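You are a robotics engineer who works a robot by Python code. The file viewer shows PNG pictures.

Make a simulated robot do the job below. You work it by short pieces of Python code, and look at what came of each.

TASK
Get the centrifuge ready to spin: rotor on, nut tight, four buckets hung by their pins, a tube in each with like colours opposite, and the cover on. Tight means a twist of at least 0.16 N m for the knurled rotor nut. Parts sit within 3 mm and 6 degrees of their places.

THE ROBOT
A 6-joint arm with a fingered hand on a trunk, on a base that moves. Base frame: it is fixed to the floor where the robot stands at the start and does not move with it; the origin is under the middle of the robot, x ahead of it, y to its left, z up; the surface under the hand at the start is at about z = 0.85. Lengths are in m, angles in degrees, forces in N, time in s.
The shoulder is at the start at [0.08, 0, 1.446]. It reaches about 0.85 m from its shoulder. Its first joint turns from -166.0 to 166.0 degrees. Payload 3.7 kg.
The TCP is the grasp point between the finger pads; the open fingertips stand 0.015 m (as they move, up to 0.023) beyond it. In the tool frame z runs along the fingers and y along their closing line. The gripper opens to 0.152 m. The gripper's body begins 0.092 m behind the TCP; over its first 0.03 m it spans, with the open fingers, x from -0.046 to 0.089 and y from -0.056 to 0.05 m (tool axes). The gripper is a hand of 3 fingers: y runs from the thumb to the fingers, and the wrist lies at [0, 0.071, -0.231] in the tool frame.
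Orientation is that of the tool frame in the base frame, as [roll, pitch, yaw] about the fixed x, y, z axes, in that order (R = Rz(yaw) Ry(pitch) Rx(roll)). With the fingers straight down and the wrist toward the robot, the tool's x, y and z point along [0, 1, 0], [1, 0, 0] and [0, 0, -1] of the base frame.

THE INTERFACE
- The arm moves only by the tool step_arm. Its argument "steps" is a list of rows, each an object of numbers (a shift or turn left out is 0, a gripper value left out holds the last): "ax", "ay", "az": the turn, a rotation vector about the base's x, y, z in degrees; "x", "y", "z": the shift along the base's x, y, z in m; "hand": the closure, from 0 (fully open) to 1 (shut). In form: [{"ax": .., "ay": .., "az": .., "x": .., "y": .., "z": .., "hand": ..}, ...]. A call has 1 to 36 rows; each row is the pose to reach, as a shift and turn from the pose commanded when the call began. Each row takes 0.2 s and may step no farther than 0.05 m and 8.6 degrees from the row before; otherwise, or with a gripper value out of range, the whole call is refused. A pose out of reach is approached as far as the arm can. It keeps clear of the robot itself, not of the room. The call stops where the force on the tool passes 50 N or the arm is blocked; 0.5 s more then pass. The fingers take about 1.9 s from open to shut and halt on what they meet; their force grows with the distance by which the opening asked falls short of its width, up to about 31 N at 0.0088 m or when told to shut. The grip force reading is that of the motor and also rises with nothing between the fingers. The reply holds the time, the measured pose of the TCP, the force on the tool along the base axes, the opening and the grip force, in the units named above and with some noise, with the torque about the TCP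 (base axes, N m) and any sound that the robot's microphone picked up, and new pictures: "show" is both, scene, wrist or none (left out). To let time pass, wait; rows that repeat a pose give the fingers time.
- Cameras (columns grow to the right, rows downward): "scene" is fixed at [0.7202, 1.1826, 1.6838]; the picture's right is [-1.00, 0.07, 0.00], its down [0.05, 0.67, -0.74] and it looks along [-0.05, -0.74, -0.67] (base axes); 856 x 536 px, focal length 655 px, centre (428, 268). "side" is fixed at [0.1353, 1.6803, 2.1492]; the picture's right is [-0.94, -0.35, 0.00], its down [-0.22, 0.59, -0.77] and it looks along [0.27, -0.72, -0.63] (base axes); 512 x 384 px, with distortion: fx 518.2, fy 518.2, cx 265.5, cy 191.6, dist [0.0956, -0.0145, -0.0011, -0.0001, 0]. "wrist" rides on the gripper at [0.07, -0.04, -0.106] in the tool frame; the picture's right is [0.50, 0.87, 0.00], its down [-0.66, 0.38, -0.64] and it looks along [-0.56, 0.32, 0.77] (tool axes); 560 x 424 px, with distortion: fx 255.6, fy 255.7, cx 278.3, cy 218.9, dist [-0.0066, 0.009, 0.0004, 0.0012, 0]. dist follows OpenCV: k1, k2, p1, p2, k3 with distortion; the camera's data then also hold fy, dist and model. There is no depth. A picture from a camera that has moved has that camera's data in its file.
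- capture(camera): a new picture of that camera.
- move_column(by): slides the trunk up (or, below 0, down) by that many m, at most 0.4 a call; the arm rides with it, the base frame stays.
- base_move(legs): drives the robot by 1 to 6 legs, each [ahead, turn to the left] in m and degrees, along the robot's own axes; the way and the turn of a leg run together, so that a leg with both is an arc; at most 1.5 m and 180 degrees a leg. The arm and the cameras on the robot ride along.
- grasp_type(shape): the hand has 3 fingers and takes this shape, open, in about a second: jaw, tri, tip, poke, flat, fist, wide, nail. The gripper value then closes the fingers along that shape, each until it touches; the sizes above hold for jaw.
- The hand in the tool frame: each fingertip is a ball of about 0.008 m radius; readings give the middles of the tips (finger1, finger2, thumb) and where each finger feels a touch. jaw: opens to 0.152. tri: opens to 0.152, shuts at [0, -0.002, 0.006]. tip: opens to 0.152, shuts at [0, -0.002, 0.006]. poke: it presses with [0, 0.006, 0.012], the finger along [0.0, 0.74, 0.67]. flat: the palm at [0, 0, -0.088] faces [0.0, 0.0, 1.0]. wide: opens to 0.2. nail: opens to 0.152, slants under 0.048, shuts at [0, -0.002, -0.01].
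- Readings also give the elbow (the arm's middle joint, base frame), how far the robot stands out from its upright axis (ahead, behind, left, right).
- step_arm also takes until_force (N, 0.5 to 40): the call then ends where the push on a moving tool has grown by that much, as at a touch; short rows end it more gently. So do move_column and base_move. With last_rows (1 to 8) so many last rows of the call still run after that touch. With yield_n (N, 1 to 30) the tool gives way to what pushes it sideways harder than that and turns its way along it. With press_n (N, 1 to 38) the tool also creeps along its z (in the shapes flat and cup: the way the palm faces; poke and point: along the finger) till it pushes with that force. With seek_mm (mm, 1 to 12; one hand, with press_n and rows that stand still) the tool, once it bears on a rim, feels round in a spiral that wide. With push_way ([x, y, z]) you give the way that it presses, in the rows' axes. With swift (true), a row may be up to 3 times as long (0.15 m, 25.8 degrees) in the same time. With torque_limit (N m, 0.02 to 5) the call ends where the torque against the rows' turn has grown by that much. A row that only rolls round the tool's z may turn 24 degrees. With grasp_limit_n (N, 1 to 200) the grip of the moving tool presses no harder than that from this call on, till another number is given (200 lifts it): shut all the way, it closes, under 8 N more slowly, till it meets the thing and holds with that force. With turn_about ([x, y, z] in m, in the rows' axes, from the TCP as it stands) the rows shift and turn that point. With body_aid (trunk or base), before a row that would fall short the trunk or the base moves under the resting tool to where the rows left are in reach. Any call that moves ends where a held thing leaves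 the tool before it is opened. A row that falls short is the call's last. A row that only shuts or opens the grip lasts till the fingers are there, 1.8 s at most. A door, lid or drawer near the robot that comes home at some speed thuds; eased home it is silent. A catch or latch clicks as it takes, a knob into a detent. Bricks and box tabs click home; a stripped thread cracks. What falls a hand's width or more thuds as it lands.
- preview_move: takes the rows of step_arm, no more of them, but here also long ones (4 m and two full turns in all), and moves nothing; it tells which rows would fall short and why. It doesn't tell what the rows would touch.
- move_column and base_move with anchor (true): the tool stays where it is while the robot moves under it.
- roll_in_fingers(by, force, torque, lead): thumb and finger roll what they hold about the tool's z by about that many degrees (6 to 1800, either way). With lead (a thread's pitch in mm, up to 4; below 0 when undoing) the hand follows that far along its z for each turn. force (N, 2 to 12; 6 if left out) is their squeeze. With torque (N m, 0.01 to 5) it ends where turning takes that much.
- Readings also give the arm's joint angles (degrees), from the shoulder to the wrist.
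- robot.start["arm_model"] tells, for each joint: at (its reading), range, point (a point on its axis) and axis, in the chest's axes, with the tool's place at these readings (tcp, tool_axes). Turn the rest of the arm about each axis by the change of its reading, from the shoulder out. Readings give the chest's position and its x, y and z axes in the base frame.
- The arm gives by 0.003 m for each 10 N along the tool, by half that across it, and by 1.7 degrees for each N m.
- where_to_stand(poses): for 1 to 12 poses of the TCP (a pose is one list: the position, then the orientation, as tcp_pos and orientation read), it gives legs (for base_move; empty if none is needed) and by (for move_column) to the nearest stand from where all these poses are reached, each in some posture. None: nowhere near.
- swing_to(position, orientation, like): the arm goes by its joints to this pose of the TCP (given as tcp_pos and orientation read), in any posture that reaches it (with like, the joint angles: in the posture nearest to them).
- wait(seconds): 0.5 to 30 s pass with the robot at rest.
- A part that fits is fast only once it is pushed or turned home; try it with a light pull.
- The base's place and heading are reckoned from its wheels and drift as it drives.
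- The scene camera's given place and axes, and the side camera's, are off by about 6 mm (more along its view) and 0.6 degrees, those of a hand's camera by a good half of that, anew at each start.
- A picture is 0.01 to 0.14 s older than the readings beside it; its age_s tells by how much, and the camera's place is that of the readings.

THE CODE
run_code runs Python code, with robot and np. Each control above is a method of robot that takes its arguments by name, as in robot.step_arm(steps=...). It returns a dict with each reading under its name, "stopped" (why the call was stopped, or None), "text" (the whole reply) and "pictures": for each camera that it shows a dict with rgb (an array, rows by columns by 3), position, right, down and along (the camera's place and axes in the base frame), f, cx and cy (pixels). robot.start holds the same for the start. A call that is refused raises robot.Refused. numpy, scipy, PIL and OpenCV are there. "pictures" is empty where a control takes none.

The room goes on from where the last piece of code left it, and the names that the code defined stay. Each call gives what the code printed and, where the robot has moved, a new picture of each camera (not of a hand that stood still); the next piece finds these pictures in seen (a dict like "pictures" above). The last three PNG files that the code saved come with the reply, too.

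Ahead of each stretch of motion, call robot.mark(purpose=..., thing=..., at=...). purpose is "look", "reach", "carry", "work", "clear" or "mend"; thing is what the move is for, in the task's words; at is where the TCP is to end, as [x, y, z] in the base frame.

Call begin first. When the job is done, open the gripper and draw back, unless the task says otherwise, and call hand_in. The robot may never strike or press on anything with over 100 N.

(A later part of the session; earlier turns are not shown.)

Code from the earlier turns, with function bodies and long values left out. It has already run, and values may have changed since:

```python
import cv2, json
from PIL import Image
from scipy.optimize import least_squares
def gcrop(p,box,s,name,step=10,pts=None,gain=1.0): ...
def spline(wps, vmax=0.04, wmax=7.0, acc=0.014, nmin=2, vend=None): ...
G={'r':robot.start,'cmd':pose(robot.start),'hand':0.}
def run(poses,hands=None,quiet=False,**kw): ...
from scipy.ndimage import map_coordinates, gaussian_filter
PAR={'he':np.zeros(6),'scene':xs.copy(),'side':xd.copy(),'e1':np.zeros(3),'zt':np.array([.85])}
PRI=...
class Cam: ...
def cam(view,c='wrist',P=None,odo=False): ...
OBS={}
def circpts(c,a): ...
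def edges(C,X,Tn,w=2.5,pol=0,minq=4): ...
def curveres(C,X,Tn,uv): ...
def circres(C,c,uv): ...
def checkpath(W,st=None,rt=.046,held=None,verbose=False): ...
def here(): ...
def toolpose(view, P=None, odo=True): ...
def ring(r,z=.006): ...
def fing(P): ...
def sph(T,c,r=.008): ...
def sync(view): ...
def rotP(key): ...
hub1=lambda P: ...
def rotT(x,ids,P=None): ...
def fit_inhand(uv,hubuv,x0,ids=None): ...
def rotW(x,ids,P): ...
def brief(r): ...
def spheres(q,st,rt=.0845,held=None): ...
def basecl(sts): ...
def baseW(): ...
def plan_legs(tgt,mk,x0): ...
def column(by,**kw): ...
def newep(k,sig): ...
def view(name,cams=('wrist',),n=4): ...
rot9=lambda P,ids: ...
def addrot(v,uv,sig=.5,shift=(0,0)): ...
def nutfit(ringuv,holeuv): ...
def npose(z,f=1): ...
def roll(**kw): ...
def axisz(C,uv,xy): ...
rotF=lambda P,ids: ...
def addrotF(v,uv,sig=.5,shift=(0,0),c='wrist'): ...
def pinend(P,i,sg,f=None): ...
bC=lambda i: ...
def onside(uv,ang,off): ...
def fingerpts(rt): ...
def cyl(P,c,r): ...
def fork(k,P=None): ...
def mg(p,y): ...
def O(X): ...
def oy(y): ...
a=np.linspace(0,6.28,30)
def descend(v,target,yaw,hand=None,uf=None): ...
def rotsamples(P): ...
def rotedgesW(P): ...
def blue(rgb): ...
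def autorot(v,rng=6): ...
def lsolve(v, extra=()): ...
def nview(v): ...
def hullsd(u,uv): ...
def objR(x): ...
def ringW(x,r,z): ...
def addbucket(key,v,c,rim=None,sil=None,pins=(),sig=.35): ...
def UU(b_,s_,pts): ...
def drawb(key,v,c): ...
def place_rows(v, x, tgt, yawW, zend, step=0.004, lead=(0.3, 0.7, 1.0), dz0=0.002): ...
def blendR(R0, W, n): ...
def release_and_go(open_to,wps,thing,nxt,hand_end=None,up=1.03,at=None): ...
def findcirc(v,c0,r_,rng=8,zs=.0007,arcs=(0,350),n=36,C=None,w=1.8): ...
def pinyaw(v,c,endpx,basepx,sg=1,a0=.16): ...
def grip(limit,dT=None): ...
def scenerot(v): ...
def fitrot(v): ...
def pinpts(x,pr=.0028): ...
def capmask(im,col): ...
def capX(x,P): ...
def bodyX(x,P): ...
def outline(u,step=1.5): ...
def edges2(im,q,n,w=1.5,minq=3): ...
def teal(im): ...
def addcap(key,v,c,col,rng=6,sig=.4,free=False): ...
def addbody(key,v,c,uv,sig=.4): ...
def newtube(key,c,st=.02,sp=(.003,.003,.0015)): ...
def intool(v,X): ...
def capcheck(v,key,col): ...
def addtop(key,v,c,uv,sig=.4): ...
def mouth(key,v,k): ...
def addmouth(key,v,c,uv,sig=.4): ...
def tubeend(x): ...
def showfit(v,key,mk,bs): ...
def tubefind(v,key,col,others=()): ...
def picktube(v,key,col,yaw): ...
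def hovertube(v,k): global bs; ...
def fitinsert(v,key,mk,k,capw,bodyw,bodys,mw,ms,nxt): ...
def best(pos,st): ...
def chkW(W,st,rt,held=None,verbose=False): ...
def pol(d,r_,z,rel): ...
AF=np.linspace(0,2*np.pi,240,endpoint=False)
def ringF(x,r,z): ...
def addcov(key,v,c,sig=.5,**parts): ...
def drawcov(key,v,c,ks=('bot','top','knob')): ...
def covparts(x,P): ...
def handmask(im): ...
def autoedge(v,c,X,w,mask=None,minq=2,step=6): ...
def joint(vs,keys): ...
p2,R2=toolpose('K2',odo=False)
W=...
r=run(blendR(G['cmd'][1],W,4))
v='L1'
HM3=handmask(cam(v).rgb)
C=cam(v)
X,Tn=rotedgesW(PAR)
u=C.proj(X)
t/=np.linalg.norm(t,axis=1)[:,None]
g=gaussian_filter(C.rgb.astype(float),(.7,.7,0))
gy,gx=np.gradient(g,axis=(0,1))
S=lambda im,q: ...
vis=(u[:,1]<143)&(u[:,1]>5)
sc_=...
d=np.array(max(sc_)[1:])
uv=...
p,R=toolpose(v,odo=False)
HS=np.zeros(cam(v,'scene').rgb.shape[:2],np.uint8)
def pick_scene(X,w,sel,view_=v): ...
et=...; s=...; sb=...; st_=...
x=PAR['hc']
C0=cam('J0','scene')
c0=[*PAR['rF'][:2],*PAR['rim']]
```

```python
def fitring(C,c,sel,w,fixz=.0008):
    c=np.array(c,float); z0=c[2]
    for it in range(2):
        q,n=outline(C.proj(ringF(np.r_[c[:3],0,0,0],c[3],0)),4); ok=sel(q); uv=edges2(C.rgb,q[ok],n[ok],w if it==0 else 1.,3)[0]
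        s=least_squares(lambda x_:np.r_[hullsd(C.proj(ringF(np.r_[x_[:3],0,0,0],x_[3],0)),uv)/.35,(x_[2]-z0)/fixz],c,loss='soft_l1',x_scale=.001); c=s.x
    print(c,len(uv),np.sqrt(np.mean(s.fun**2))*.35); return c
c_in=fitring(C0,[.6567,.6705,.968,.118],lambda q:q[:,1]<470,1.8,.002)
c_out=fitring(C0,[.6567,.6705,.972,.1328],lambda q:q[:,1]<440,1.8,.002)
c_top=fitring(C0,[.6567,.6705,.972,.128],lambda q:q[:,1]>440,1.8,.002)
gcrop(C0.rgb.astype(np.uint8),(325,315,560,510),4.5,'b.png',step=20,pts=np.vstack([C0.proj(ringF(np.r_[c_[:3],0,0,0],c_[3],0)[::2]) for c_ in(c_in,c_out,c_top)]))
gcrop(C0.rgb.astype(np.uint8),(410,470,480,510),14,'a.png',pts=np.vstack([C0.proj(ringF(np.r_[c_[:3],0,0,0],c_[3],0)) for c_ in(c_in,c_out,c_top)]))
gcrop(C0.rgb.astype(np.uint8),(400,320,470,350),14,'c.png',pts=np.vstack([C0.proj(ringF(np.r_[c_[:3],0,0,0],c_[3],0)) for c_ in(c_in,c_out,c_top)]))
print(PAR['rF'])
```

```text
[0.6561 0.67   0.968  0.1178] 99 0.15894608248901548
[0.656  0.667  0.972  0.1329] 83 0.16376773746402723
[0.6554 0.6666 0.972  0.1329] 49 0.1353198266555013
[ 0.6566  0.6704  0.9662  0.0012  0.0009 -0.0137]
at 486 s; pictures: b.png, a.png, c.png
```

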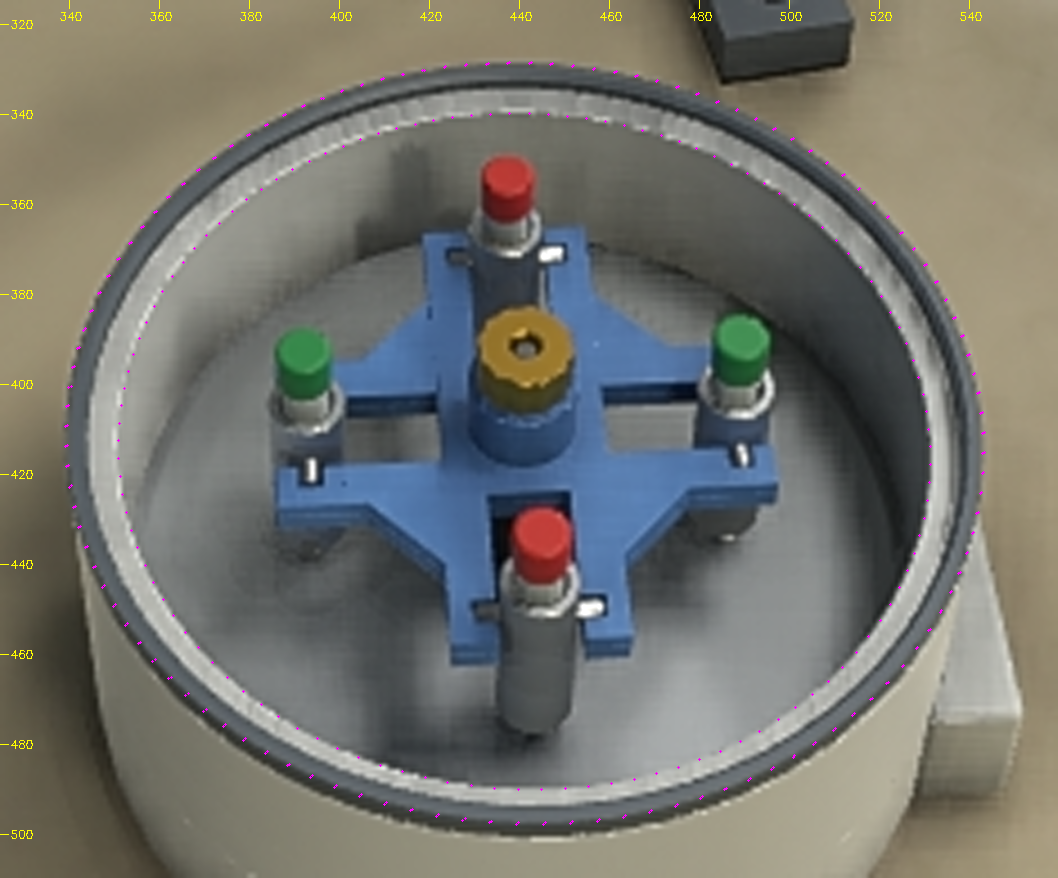

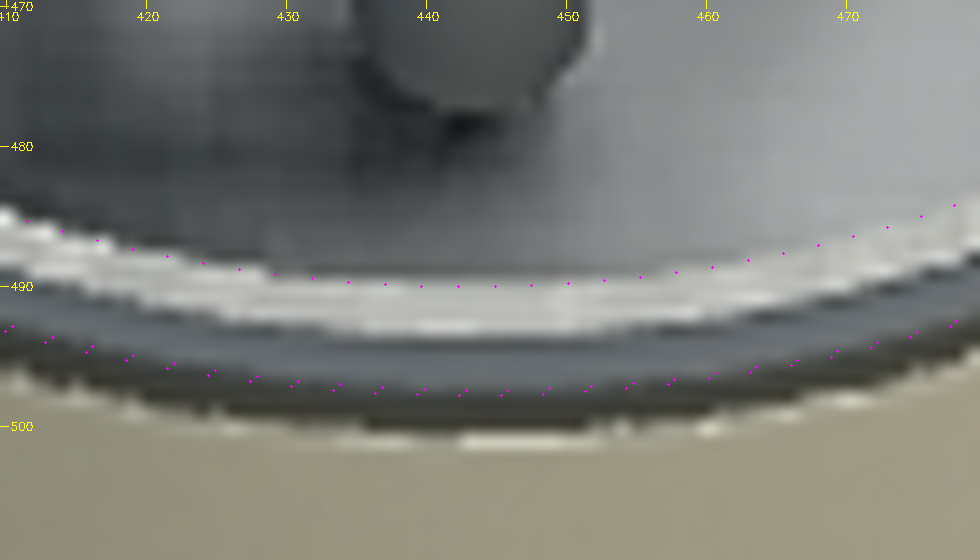

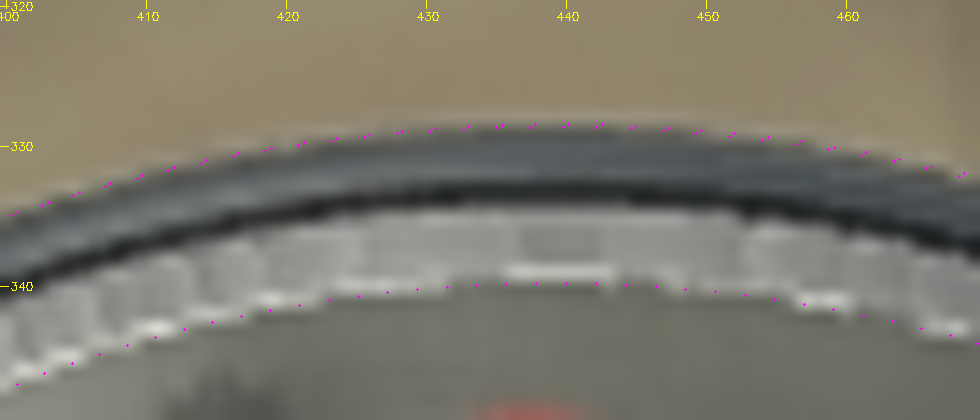

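```python
x=PAR['hc'].copy()
ps,rp=place_rows(v,x,np.array([.6564,.6704]),None,.965,step=.003,lead=(.3,.7,.93,1.),dz0=.0015)
r=run(ps,until_force=3); print(r['fingertips'],r['touch'],r['text'][-200:])
v='L2'; view(v,('wrist','scene','side'),8)
gcrop(cam(v,'scene').rgb.astype(np.uint8),(325,300,560,510),4.5,'b.png',step=20)
```

```text
t 488.9 stop: stopped in row 11: the force on the tool changed by as much as was ask | p [0.6568, 0.6843, 1.0312] o [179.8, -0.2, -24.4] F [0.6, -0.4, -2.3] Fm None T [-0.01, 0.02, 0.01] w 0.0294 gf 24.8 q [-85.9, 26.9, 0.0, 87.0, 24.2, -82.0, 143.4] cz 1.4778
     touch: [[0.0137, 0.0095, 0.005], [-0.0138, 0.0087, 0.0052], [-0.0002, -0.0162, 0.0052]]
[[0.0174, 0.0104, 0.0045], [-0.0171, 0.009, 0.005], [-0.0005, -0.021, 0.0047]] [[0.0137, 0.0095, 0.005], [-0.0138, 0.0087, 0.0052], [-0.0002, -0.0162, 0.0052]] , [0.8683, 0.496, -0.0007], [0.0007, 0.0003, 1.0]]
stopped in row 11: the force on the tool changed by as much as was asked; the commanded pose now lies on the row's line, as far along as the tool got
at 489 s; pictures: scene, wrist, side, b.png
```

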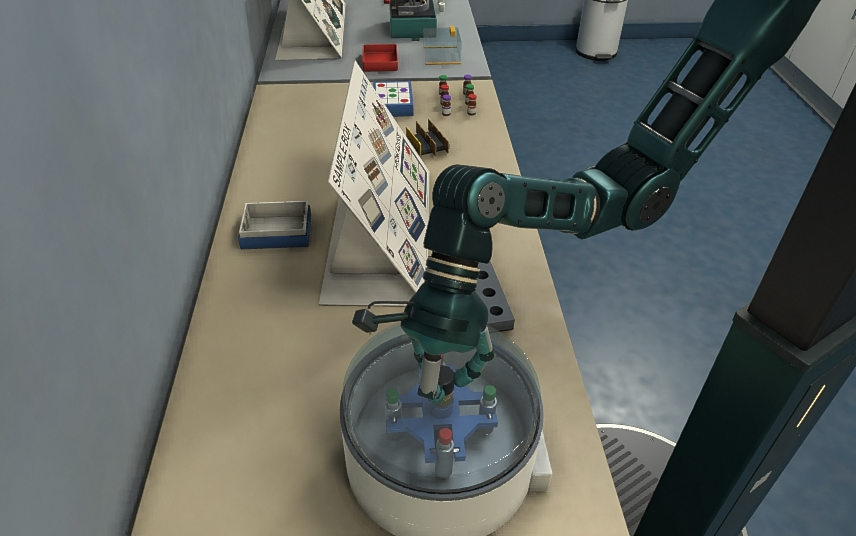

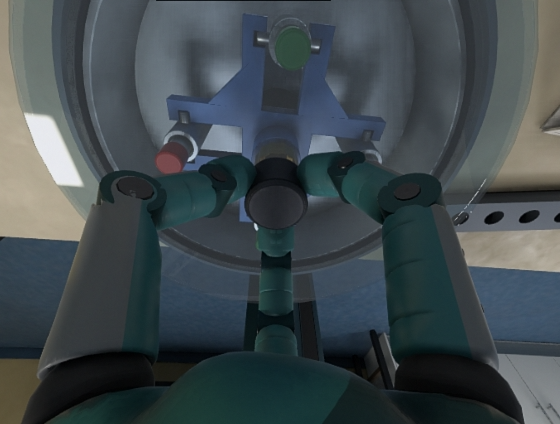

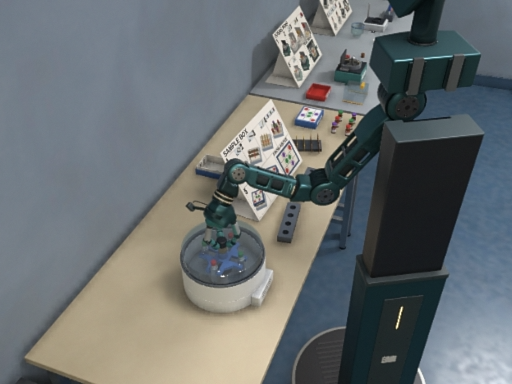

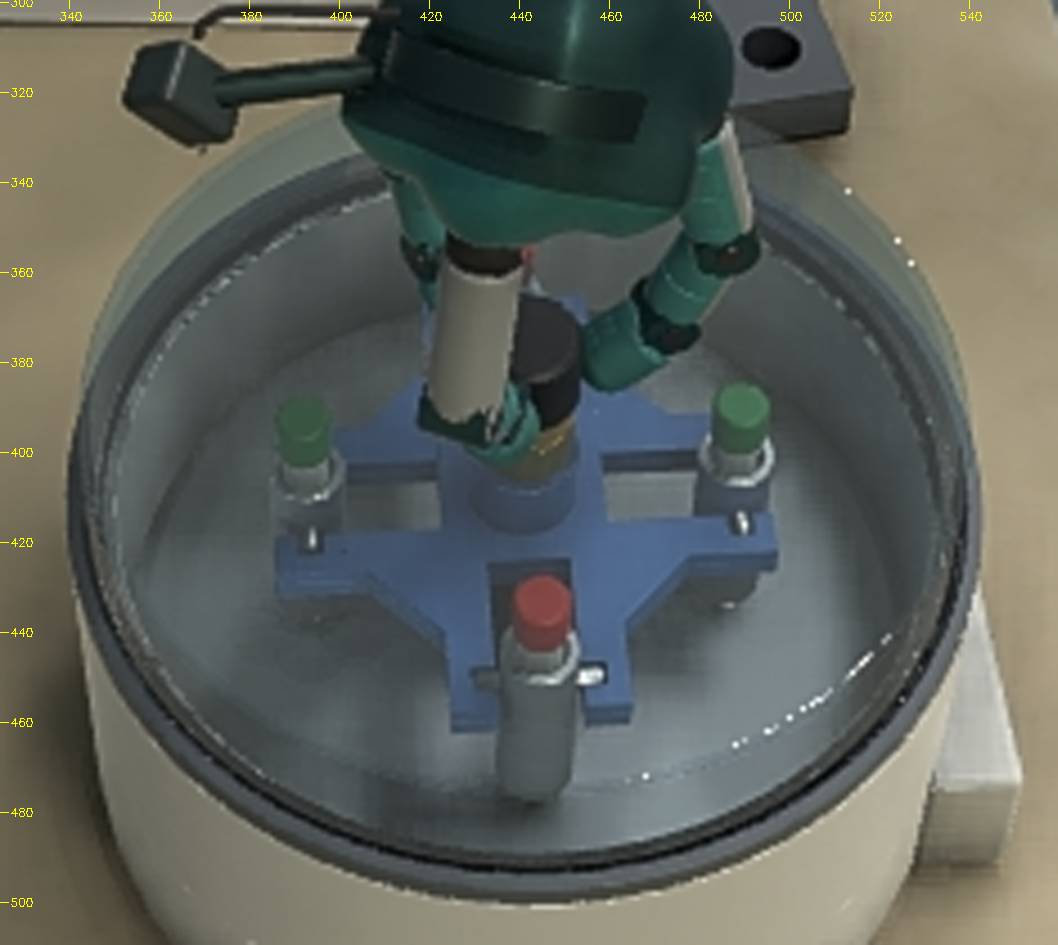

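```python
def fitrotW(v,rng=3):
    C=cam(v); X,Tn=rotedgesW(PAR); u=C.proj(X); t=C.proj(X+Tn*1e-4)-u; t/=np.linalg.norm(t,axis=1)[:,None]
    g=gaussian_filter(C.rgb.astype(float),(.7,.7,0)); gy,gx=np.gradient(g,axis=(0,1)); vis=(u[:,1]<143)&(u[:,1]>5)
    sc_=[(np.minimum(np.sqrt(sum((S(gx[...,k],u[vis]+[dx,dy])*t[vis,1]-S(gy[...,k],u[vis]+[dx,dy])*t[vis,0])**2 for k in range(3))),15).sum(),dx,dy) for dx in np.arange(-rng,rng+.1,.5) for dy in np.arange(-rng,rng+.1,.5)]
    d=np.array(max(sc_)[1:])
    for it in range(2):
        C2=cam(v); C2.K=C2.K.copy(); C2.K[:2,2]+=d if it==0 else 0
        ok=np.where(vis)[0]; uv,keep=edges(C2,X[ok],Tn[ok],1.5 if it==0 else 1.1,0,2.5); idr=ok[keep]
        OBS[('rotE',v,'wrist')]=(v,'wrist',lambda C,P,idr=idr,uv=uv:curveres(C,X[idr],Tn[idr],uv)/.7); s=lsolve(v)
    print('rotor',len(uv),d,np.sqrt(np.mean(s.fun**2)),PAR['n_'+v])
def fitcover(v,key,x0):
    PAR[key]=np.array(x0,float); PRI[key]=(PAR[key].copy(),np.array([.003,.003,.003,.03,.03,.001]))
    for it in range(2):
        cp=covparts(PAR[key],PAR); w=2.5 if it==0 else 1.3
        et=autoedge(v,'wrist',cp['top'],w,HM3); ek=autoedge(v,'wrist',cp['knob'],w,None,step=8); ek=ek[(ek[:,1]>200)|(np.abs(ek[:,0]-276)<15)]
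        addcov(key,v,'wrist',sig=.8,knob=ek,top=et)
        C=cam(v,'scene'); q,n=outline(C.proj(cp['top']),3); ok=(q[:,1]<372)&((q[:,0]<396)|(q[:,0]>505)); addcov(key,v,'scene',sig=.6,top=edges2(C.rgb,q[ok],n[ok],1.5,2)[0])
        s=lsolve(v,[key])
    x=PAR[key]; print('cover',x[:3],'tilt',np.degrees(x[3:5]),G['sd'][key][:5],np.sqrt(np.mean(s.fun**2)),'knob in tool',intool(v,objR(x)@[0,0,PAR['cd'][4]]+x[:3]))
fitrotW(v); fitcover(v,'hc2',[.6564,.6704,.971,0,0,0])
if np.hypot(*(PAR['hc2'][:2]-[.6564,.6704]))<.002 and PAR['hc2'][2]<.9735:
    p,R=G['cmd']; robot.mark(purpose='work',thing='cover',at=[float(p[0]),float(p[1]),float(p[2]-.003)])
    r=run([(p-[0,0,.0015*i],R) for i in range(1,7)],until_force=11); print(r['fingertips'],r['touch'],r['text'][-300:])
    v='L3'; view(v,('wrist','scene'),8); fitrotW(v); fitcover(v,'hc3',PAR['hc2'])
    gcrop(cam(v,'scene').rgb.astype(np.uint8),(325,300,560,510),4.5,'b.png',step=20)
```

```text
rotor 97 [-0.5 -1. ] 0.4959965320572112 [-0.0007 -0.0002 -0.0011  0.0001  0.0007 -0.0005]
cover [0.6569 0.6705 0.9708] tilt [-0.1655 -0.3083] [0.0001 0.0001 0.0002 0.0023 0.0026] 0.613831748232133 knob in tool [ 0.     -0.0004 -0.0064]
t 490.6 stop: stopped in row 6: the force on the tool changed by as much as was aske | p [0.6569, 0.6845, 1.0311] o [179.7, -0.4, -24.4] F [0.5, -0.2, -1.5] Fm None T [0.02, -0.05, 0.0] w 0.0294 gf 24.7 q [-85.9, 26.9, 0.0, 86.8, 24.2, -81.9, 143.4] cz 1.4778
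     touch: [[0.0136, 0.0097, 0.0052], [-0.0126, 0.0086, 0.0044], [-0.0004, -0.016, 0.0051]]
[[0.0174, 0.0104, 0.0045], [-0.0171, 0.009, 0.005], [-0.0005, -0.021, 0.0047]] [[0.0136, 0.0097, 0.0052], [-0.0126, 0.0086, 0.0044], [-0.0004, -0.016, 0.0051]] 0.268, 0.598, 0.304]
chest position: [0.1903, 0.501, 1.4778]
chest axes: [[0.4959, -0.8684, -0.0001], [0.8684, 0.4959, -0.0004], [0.0004, 0.0001, 1.0]]
stopped in row 6: the force on the tool changed by as much as was asked; the commanded pose now lies on the row's line, as far along as the tool got
rotor 99 [ 0.  -0.5] 0.5265010248063912 [-0.0005 -0.0002 -0.001   0.0001  0.0002 -0.0004]
cover [0.657  0.6707 0.9707] tilt [-0.1586 -0.4651] [0.0001 0.0001 0.0002 0.0023 0.0026] 0.646768705733109 knob in tool [-0.0001 -0.0003 -0.0064]
at 491 s; pictures: scene, wrist, side, b.png
```

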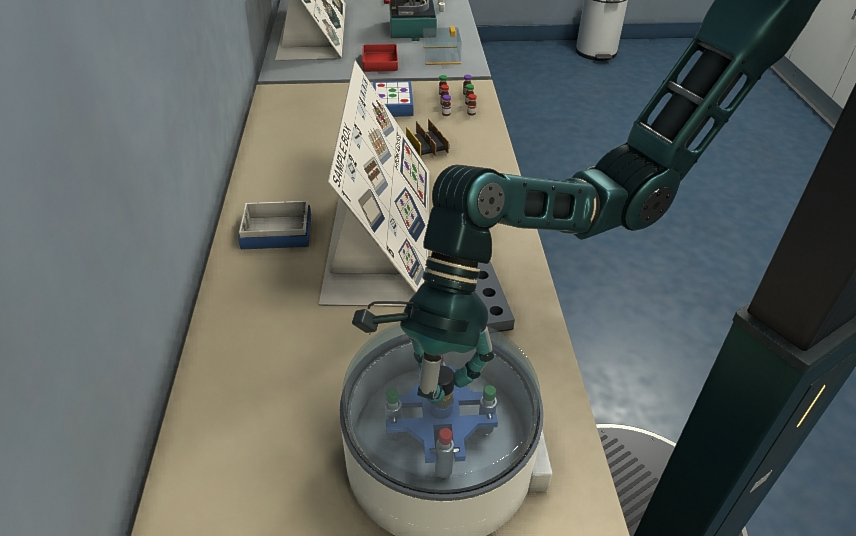

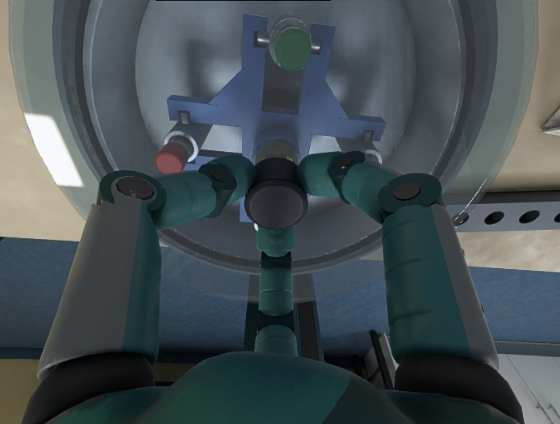

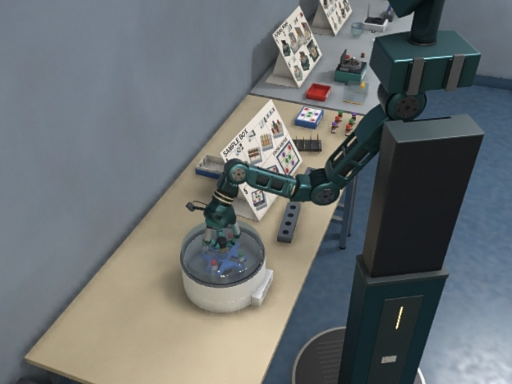

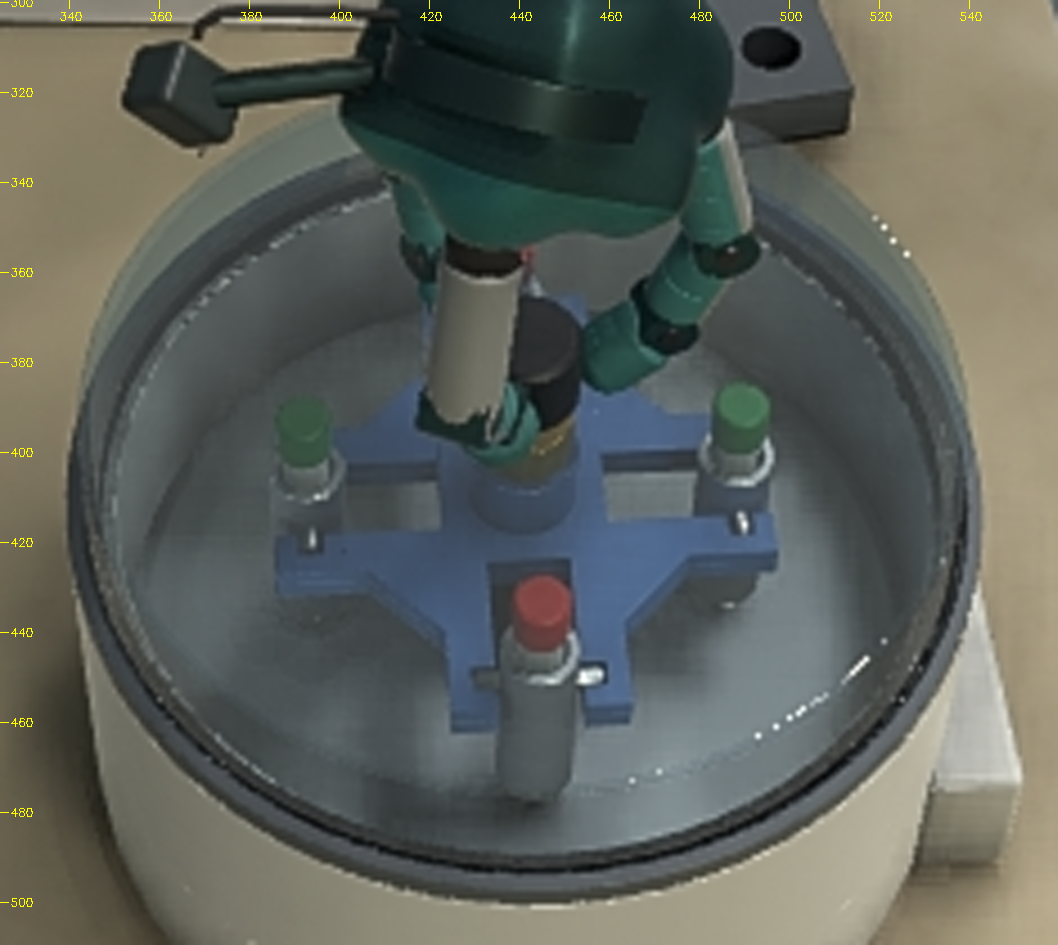

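```python
cx=np.r_[.6565,.6704,0,0,0,0]
def prof(C,items): return np.vstack([C.proj(ringF(cx,r_,z_)) for r_,z_ in items])
its=[(.118,.9707),(.127,.9707),(.127,.9767),(.1325,.9767)]
gcrop(cam('F5').rgb.astype(np.uint8),(0,0,560,340),2,'a.png',step=40,pts=prof(cam('F5'),its))
gcrop(cam('F5').rgb.astype(np.uint8),(150,285,260,340),10,'b.png',pts=prof(cam('F5'),its),gain=1.2)
gcrop(cam('F5').rgb.astype(np.uint8),(180,0,290,55),10,'c.png',pts=prof(cam('F5'),its),gain=1.2)
```

```text
at 491 s; pictures: a.png, b.png, c.png
```

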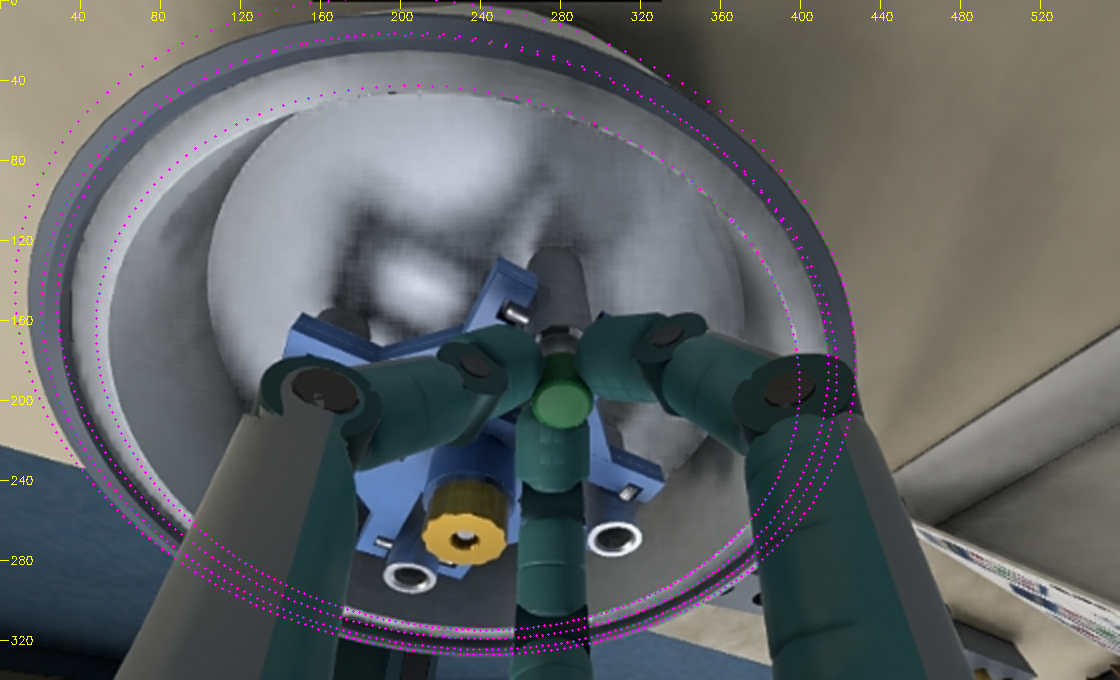

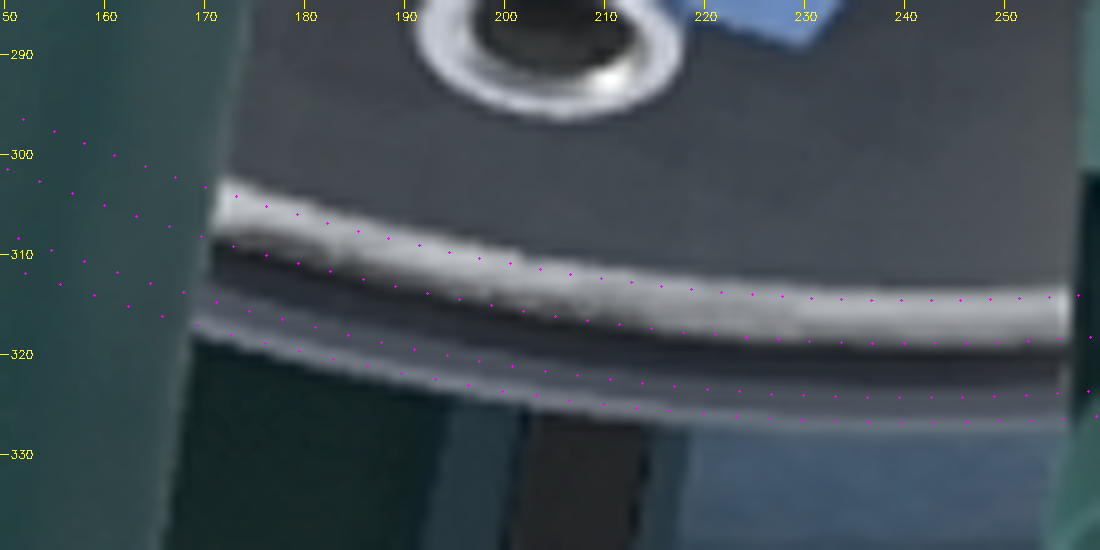

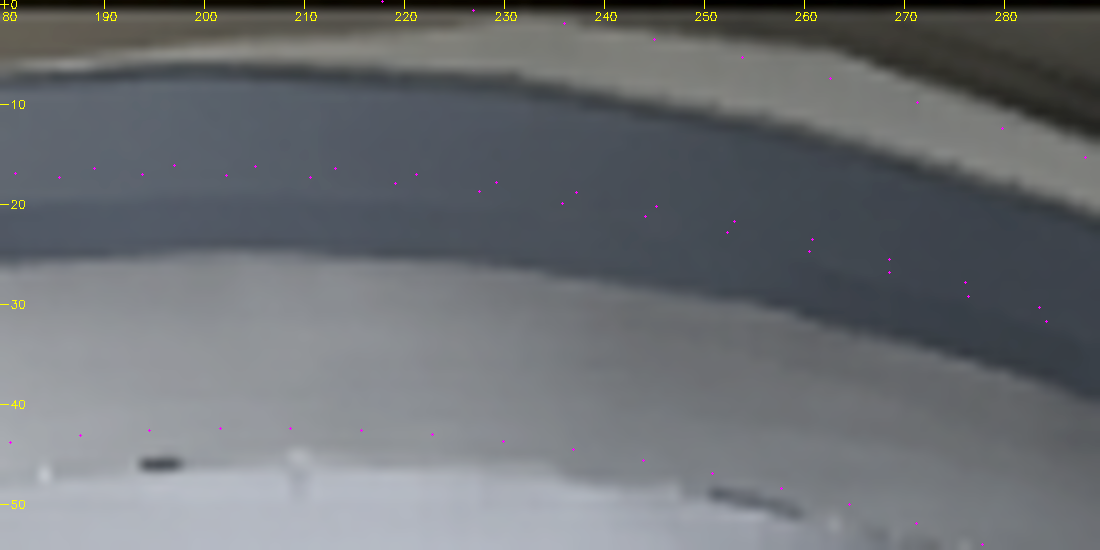

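```python
vsL=[('E4','wrist'),('E9','wrist'),('F4','wrist'),('G2','wrist'),('H2','wrist'),('I2','wrist'),('J0','scene')]
def ringobs(c,w):
    o=[]
    for v_,c_ in vsL:
        C=cam(v_,c_); X=ringF(np.r_[c[:2],0,0,0,0],c[3],c[2]); Tn=np.c_[-np.sin(AF),np.cos(AF),0*AF]; u=C.proj(X); H_,W_=C.rgb.shape[:2]
        ok=(u[:,0]>6)&(u[:,0]<W_-7)&(u[:,1]>6)&(u[:,1]<H_-7)
        if c_=='wrist': ok[ok]&=HM3[u[ok,1].astype(int),u[ok,0].astype(int)]==0
        if junction:
            d=X[:,:2]-c[:2]; e=X[:,:2]-C.o[:2]; ok&=(d*e).sum(1)/np.linalg.norm(d,axis=1)>.03
        idx_=np.where(ok)[0][::2]
        uv,keep=edges(C,X[idx_],Tn[idx_],w,0,8); o.append((C,uv))
    return o
for junction,c in((False,[.6564,.6704,.9695,.118]),(True,[.6564,.6704,.9705,.1265])):
    c=np.array(c)
    for it in range(3):
        o=ringobs(c,2 if it==0 else 1.3)
        s=least_squares(lambda x_:np.concatenate([circres(C,x_,uv) for C,uv in o if len(uv)])/.4,c,loss='soft_l1',x_scale=.001); c=s.x
    print('junction' if junction else 'inner edge',c,[len(uv) for _,uv in o],np.sqrt(np.mean(s.fun**2))*.4)
    if junction: cj=c
    else: ci=c
C=cam('H2'); gcrop(C.rgb.astype(np.uint8),(440,40,550,200),6,'a.png',pts=np.vstack([C.proj(ringF(np.r_[c_[:3],0,0,0],c_[3],0)) for c_ in(ci,cj)]),gain=1.2)
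```

```text
inner edge [0.6562 0.6702 0.9685 0.1179] [69, 28, 66, 30, 48, 47, 120] 0.2803463712344127
junction [0.6562 0.6701 0.971  0.126 ] [44, 28, 38, 29, 35, 28, 66] 0.23669448623444156
at 491 s; pictures: a.png
```

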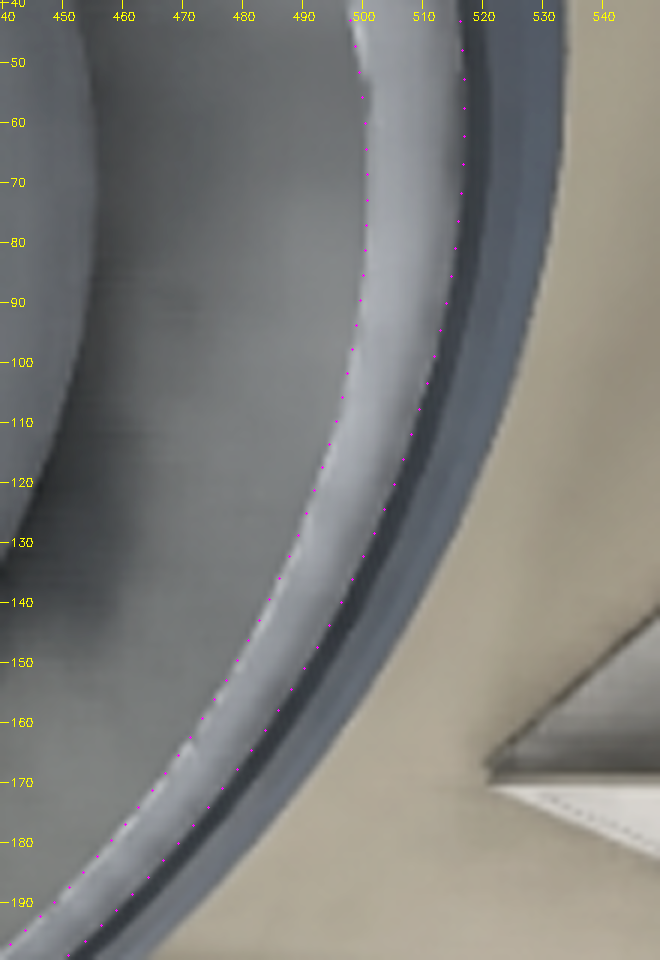

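```python
p,R=G['cmd']; h=here(); end=pol(-5,.33,1.12,-55)
robot.mark(purpose='clear',thing='cover',at=[float(t) for t in end[:3]])
run([(p+[0,0,.0003],R)],[.64],quiet=True); h=here()
W=spline([h,(h[0],h[1],h[2]+.03,h[3]),(h[0]-.02,h[1]-.03,1.105,h[3]-4),end],vmax=.04,acc=.01,vend=.007); checkpath(W,rt=.04)
r=run(blendR(R,W,4),[.64]*3+list(np.linspace(.6,.3,len(W)-3)))
v='M0'; view(v,('wrist','scene','side'),8)
C=cam(v,'scene'); xc=np.r_[.6562,.6702,.971,0,0,0]; cp=covparts(xc,PAR)
gcrop(C.rgb.astype(np.uint8),(325,300,560,510),4.5,'a.png',step=20)
gcrop(C.rgb.astype(np.uint8),(325,300,560,510),4.5,'b.png',step=20,pts=np.vstack([C.proj(cp[k][::3]) for k in('top','knob')]))
```

```text
14 rows; qmin [ -86.   12.    0.   87.   23. -113.  144.] qmax [-47.  29.   0. 135.  29. -83. 158.] maxstep 9.0
{'stud': (0.04, 'tip')}
t 495.6 stop: - | p [0.5592, 0.3992, 1.1173] o [179.7, 0.2, -60.4] F [0.2, -0.3, -0.2] Fm None T [-0.01, 0.02, 0.01] w 0.1051 gf 0.1 q [-46.3, 11.6, 0.0, 135.0, 28.7, -112.9, 155.9] cz 1.4778
at 496 s; pictures: scene, wrist, side, a.png, b.png
```

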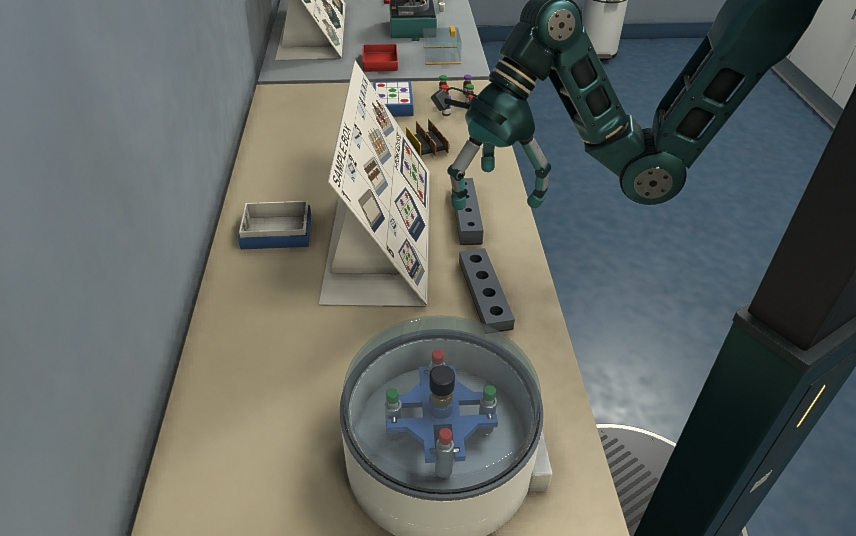

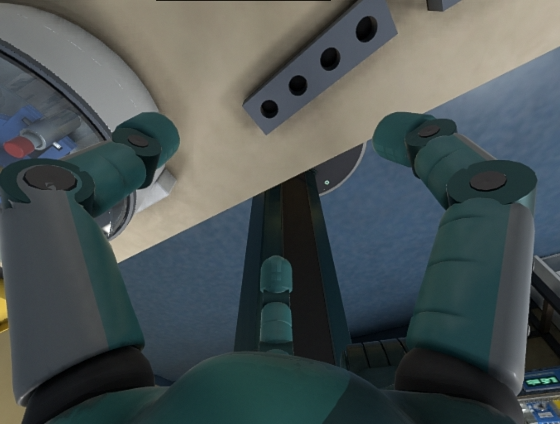

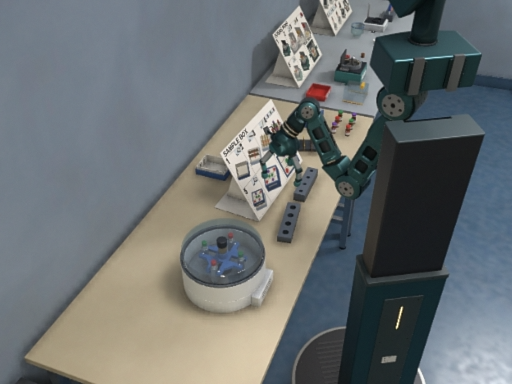

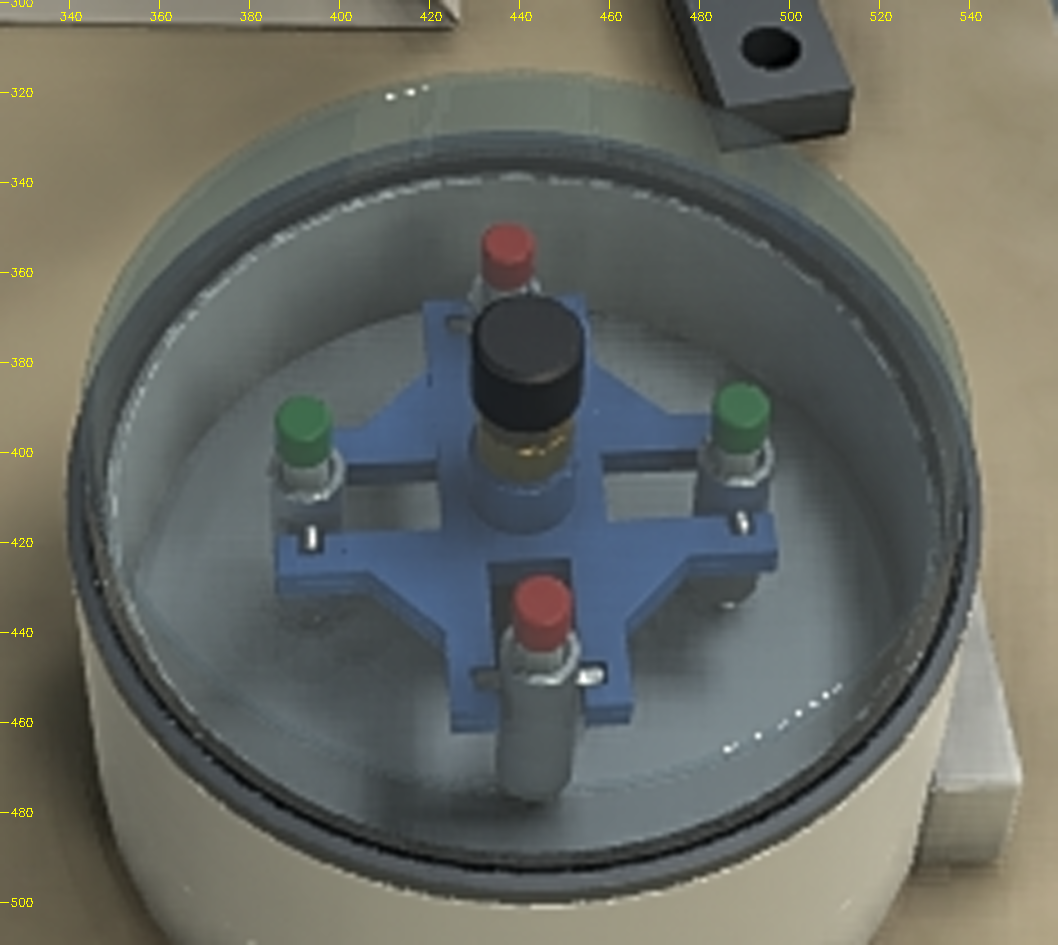

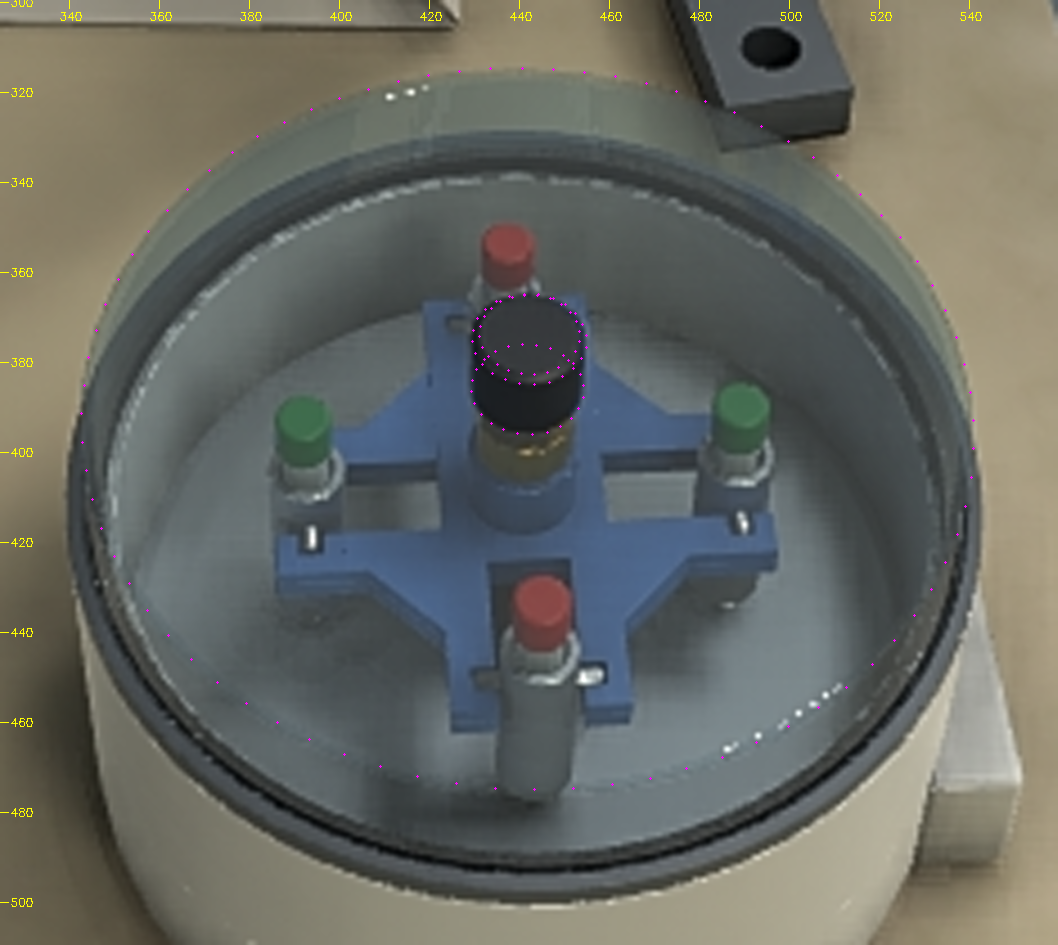

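```python
s0=robot.start['pictures']['scene']['rgb']; s1=cam(v,'scene').rgb.astype(np.uint8)
Image.fromarray(cv2.resize(np.hstack([s0[:,120:640],s1[:,120:640]]),None,fx=1.5,fy=1.5,interpolation=cv2.INTER_CUBIC)).save('a.png')
for k,(nm,col) in enumerate((('E','g'),('N','r'),('W','g'),('S','r'))):
    key='fin'+nm; newtube(key,np.r_[fork(k)[:2],1.002],st=.03,sp=(.0007,.0007,.004)); addcap(key,'J0','scene',col,rng=2); lsolve('J0',[key]); print(nm,col,PAR[key][:3],np.degrees(PAR[key][3:5]).round(1))
```

```text
finE scene shift [-1.  -1.5] n 47
E g [0.7197 0.6694 1.0046] [-0.5  0.1]
finN scene shift [-0.5 -1. ] n 41
N r [0.6576 0.7323 1.0026] [-0.4 -1.2]
finW scene shift [ 0.5 -0.5] n 43
W g [0.5946 0.6713 1.0018] [-0.3 -0.3]
finS scene shift [ 0. -1.] n 45
S r [0.6562 0.6083 1.0034] [-0.4 -0.5]
at 496 s; pictures: a.png
```

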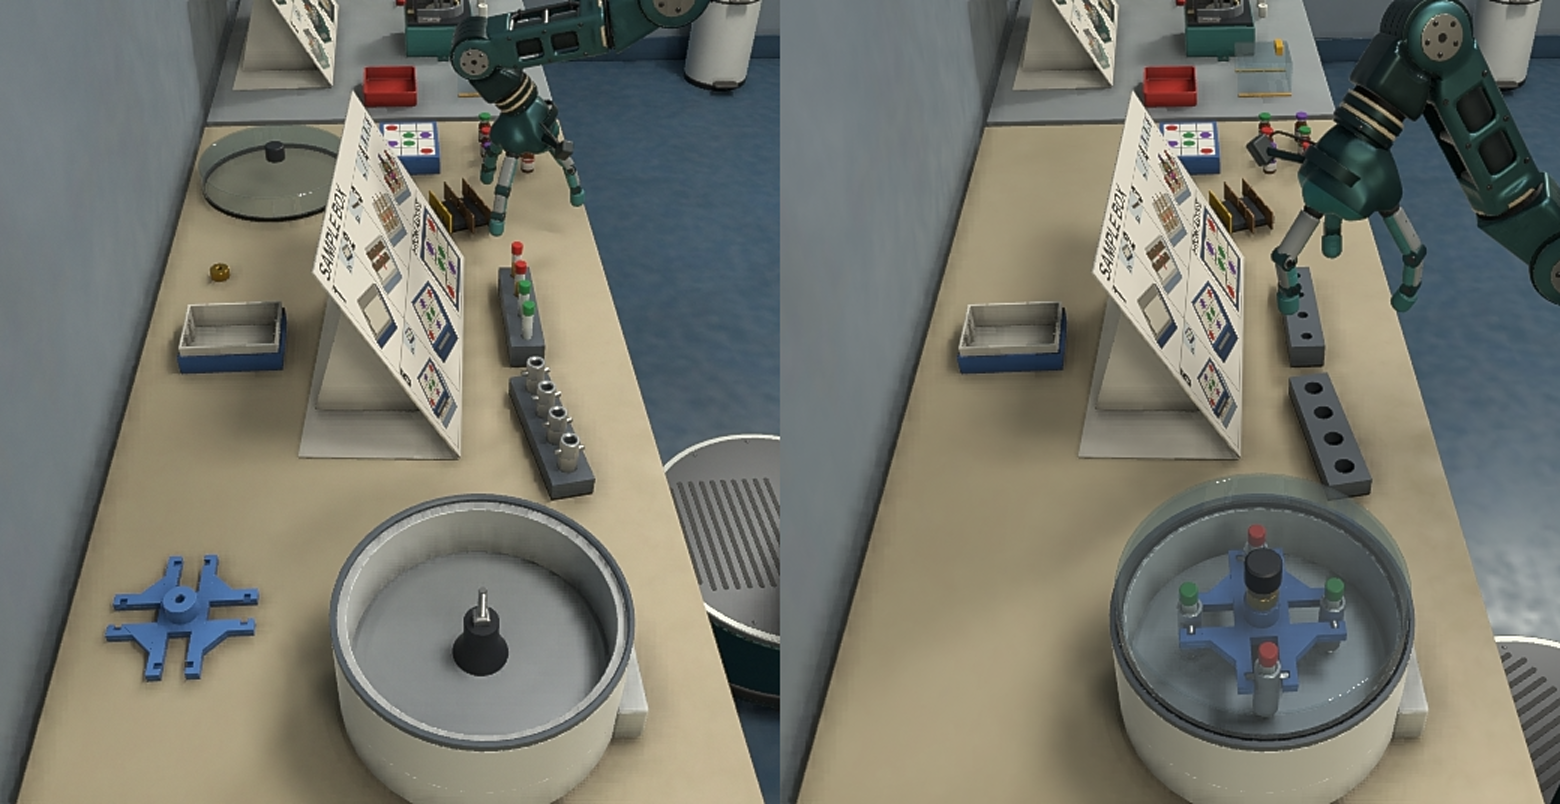

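```python
for key,col,vws in(('finE','g',('H2','I2')),('finW','g',('H2',)),('finN','r',('I2',))):
    PRI[key]=(PRI[key][0],np.array([.002,.002,.004,.03,.03,.001]))
    for it in range(2):
        for w_ in vws: addcap(key,w_,'wrist',col,rng=4 if it==0 else 1,free=True)
        ob=[o_ for k_,o_ in OBS.items() if k_[0]==key]
        def ff(x_):
            P=dict(PAR); P[key]=x_; return np.concatenate([o_[2](cam(o_[0],o_[1],P),P) for o_ in ob]+[(x_-PRI[key][0])/PRI[key][1]])
        PAR[key]=least_squares(ff,PAR[key],loss='soft_l1',x_scale=.001).x
    print(key,PAR[key][:3],np.degrees(PAR[key][3:5]).round(1))
```

```text
finE wrist shift [1.  0.5] n 65
finE wrist shift [2.5 0.5] n 65
finE wrist shift [1.  0.5] n 62
finE wrist shift [0.  0.5] n 64
finE [0.7195 0.6686 1.0032] [-1.6  0.7]
finW wrist shift [-1.   2.5] n 27
finW wrist shift [-0.5  1. ] n 33
finW [0.5949 0.6723 1.0032] [0.6 0.4]
finN wrist shift [-1.  1.] n 56
finN wrist shift [0. 0.] n 56
finN [0.6574 0.7327 1.0033] [ 0.5 -1.1]
at 496 s; pictures: none, as the robot has not moved
```

Request:
hand_in()

```text
Handed in.
```

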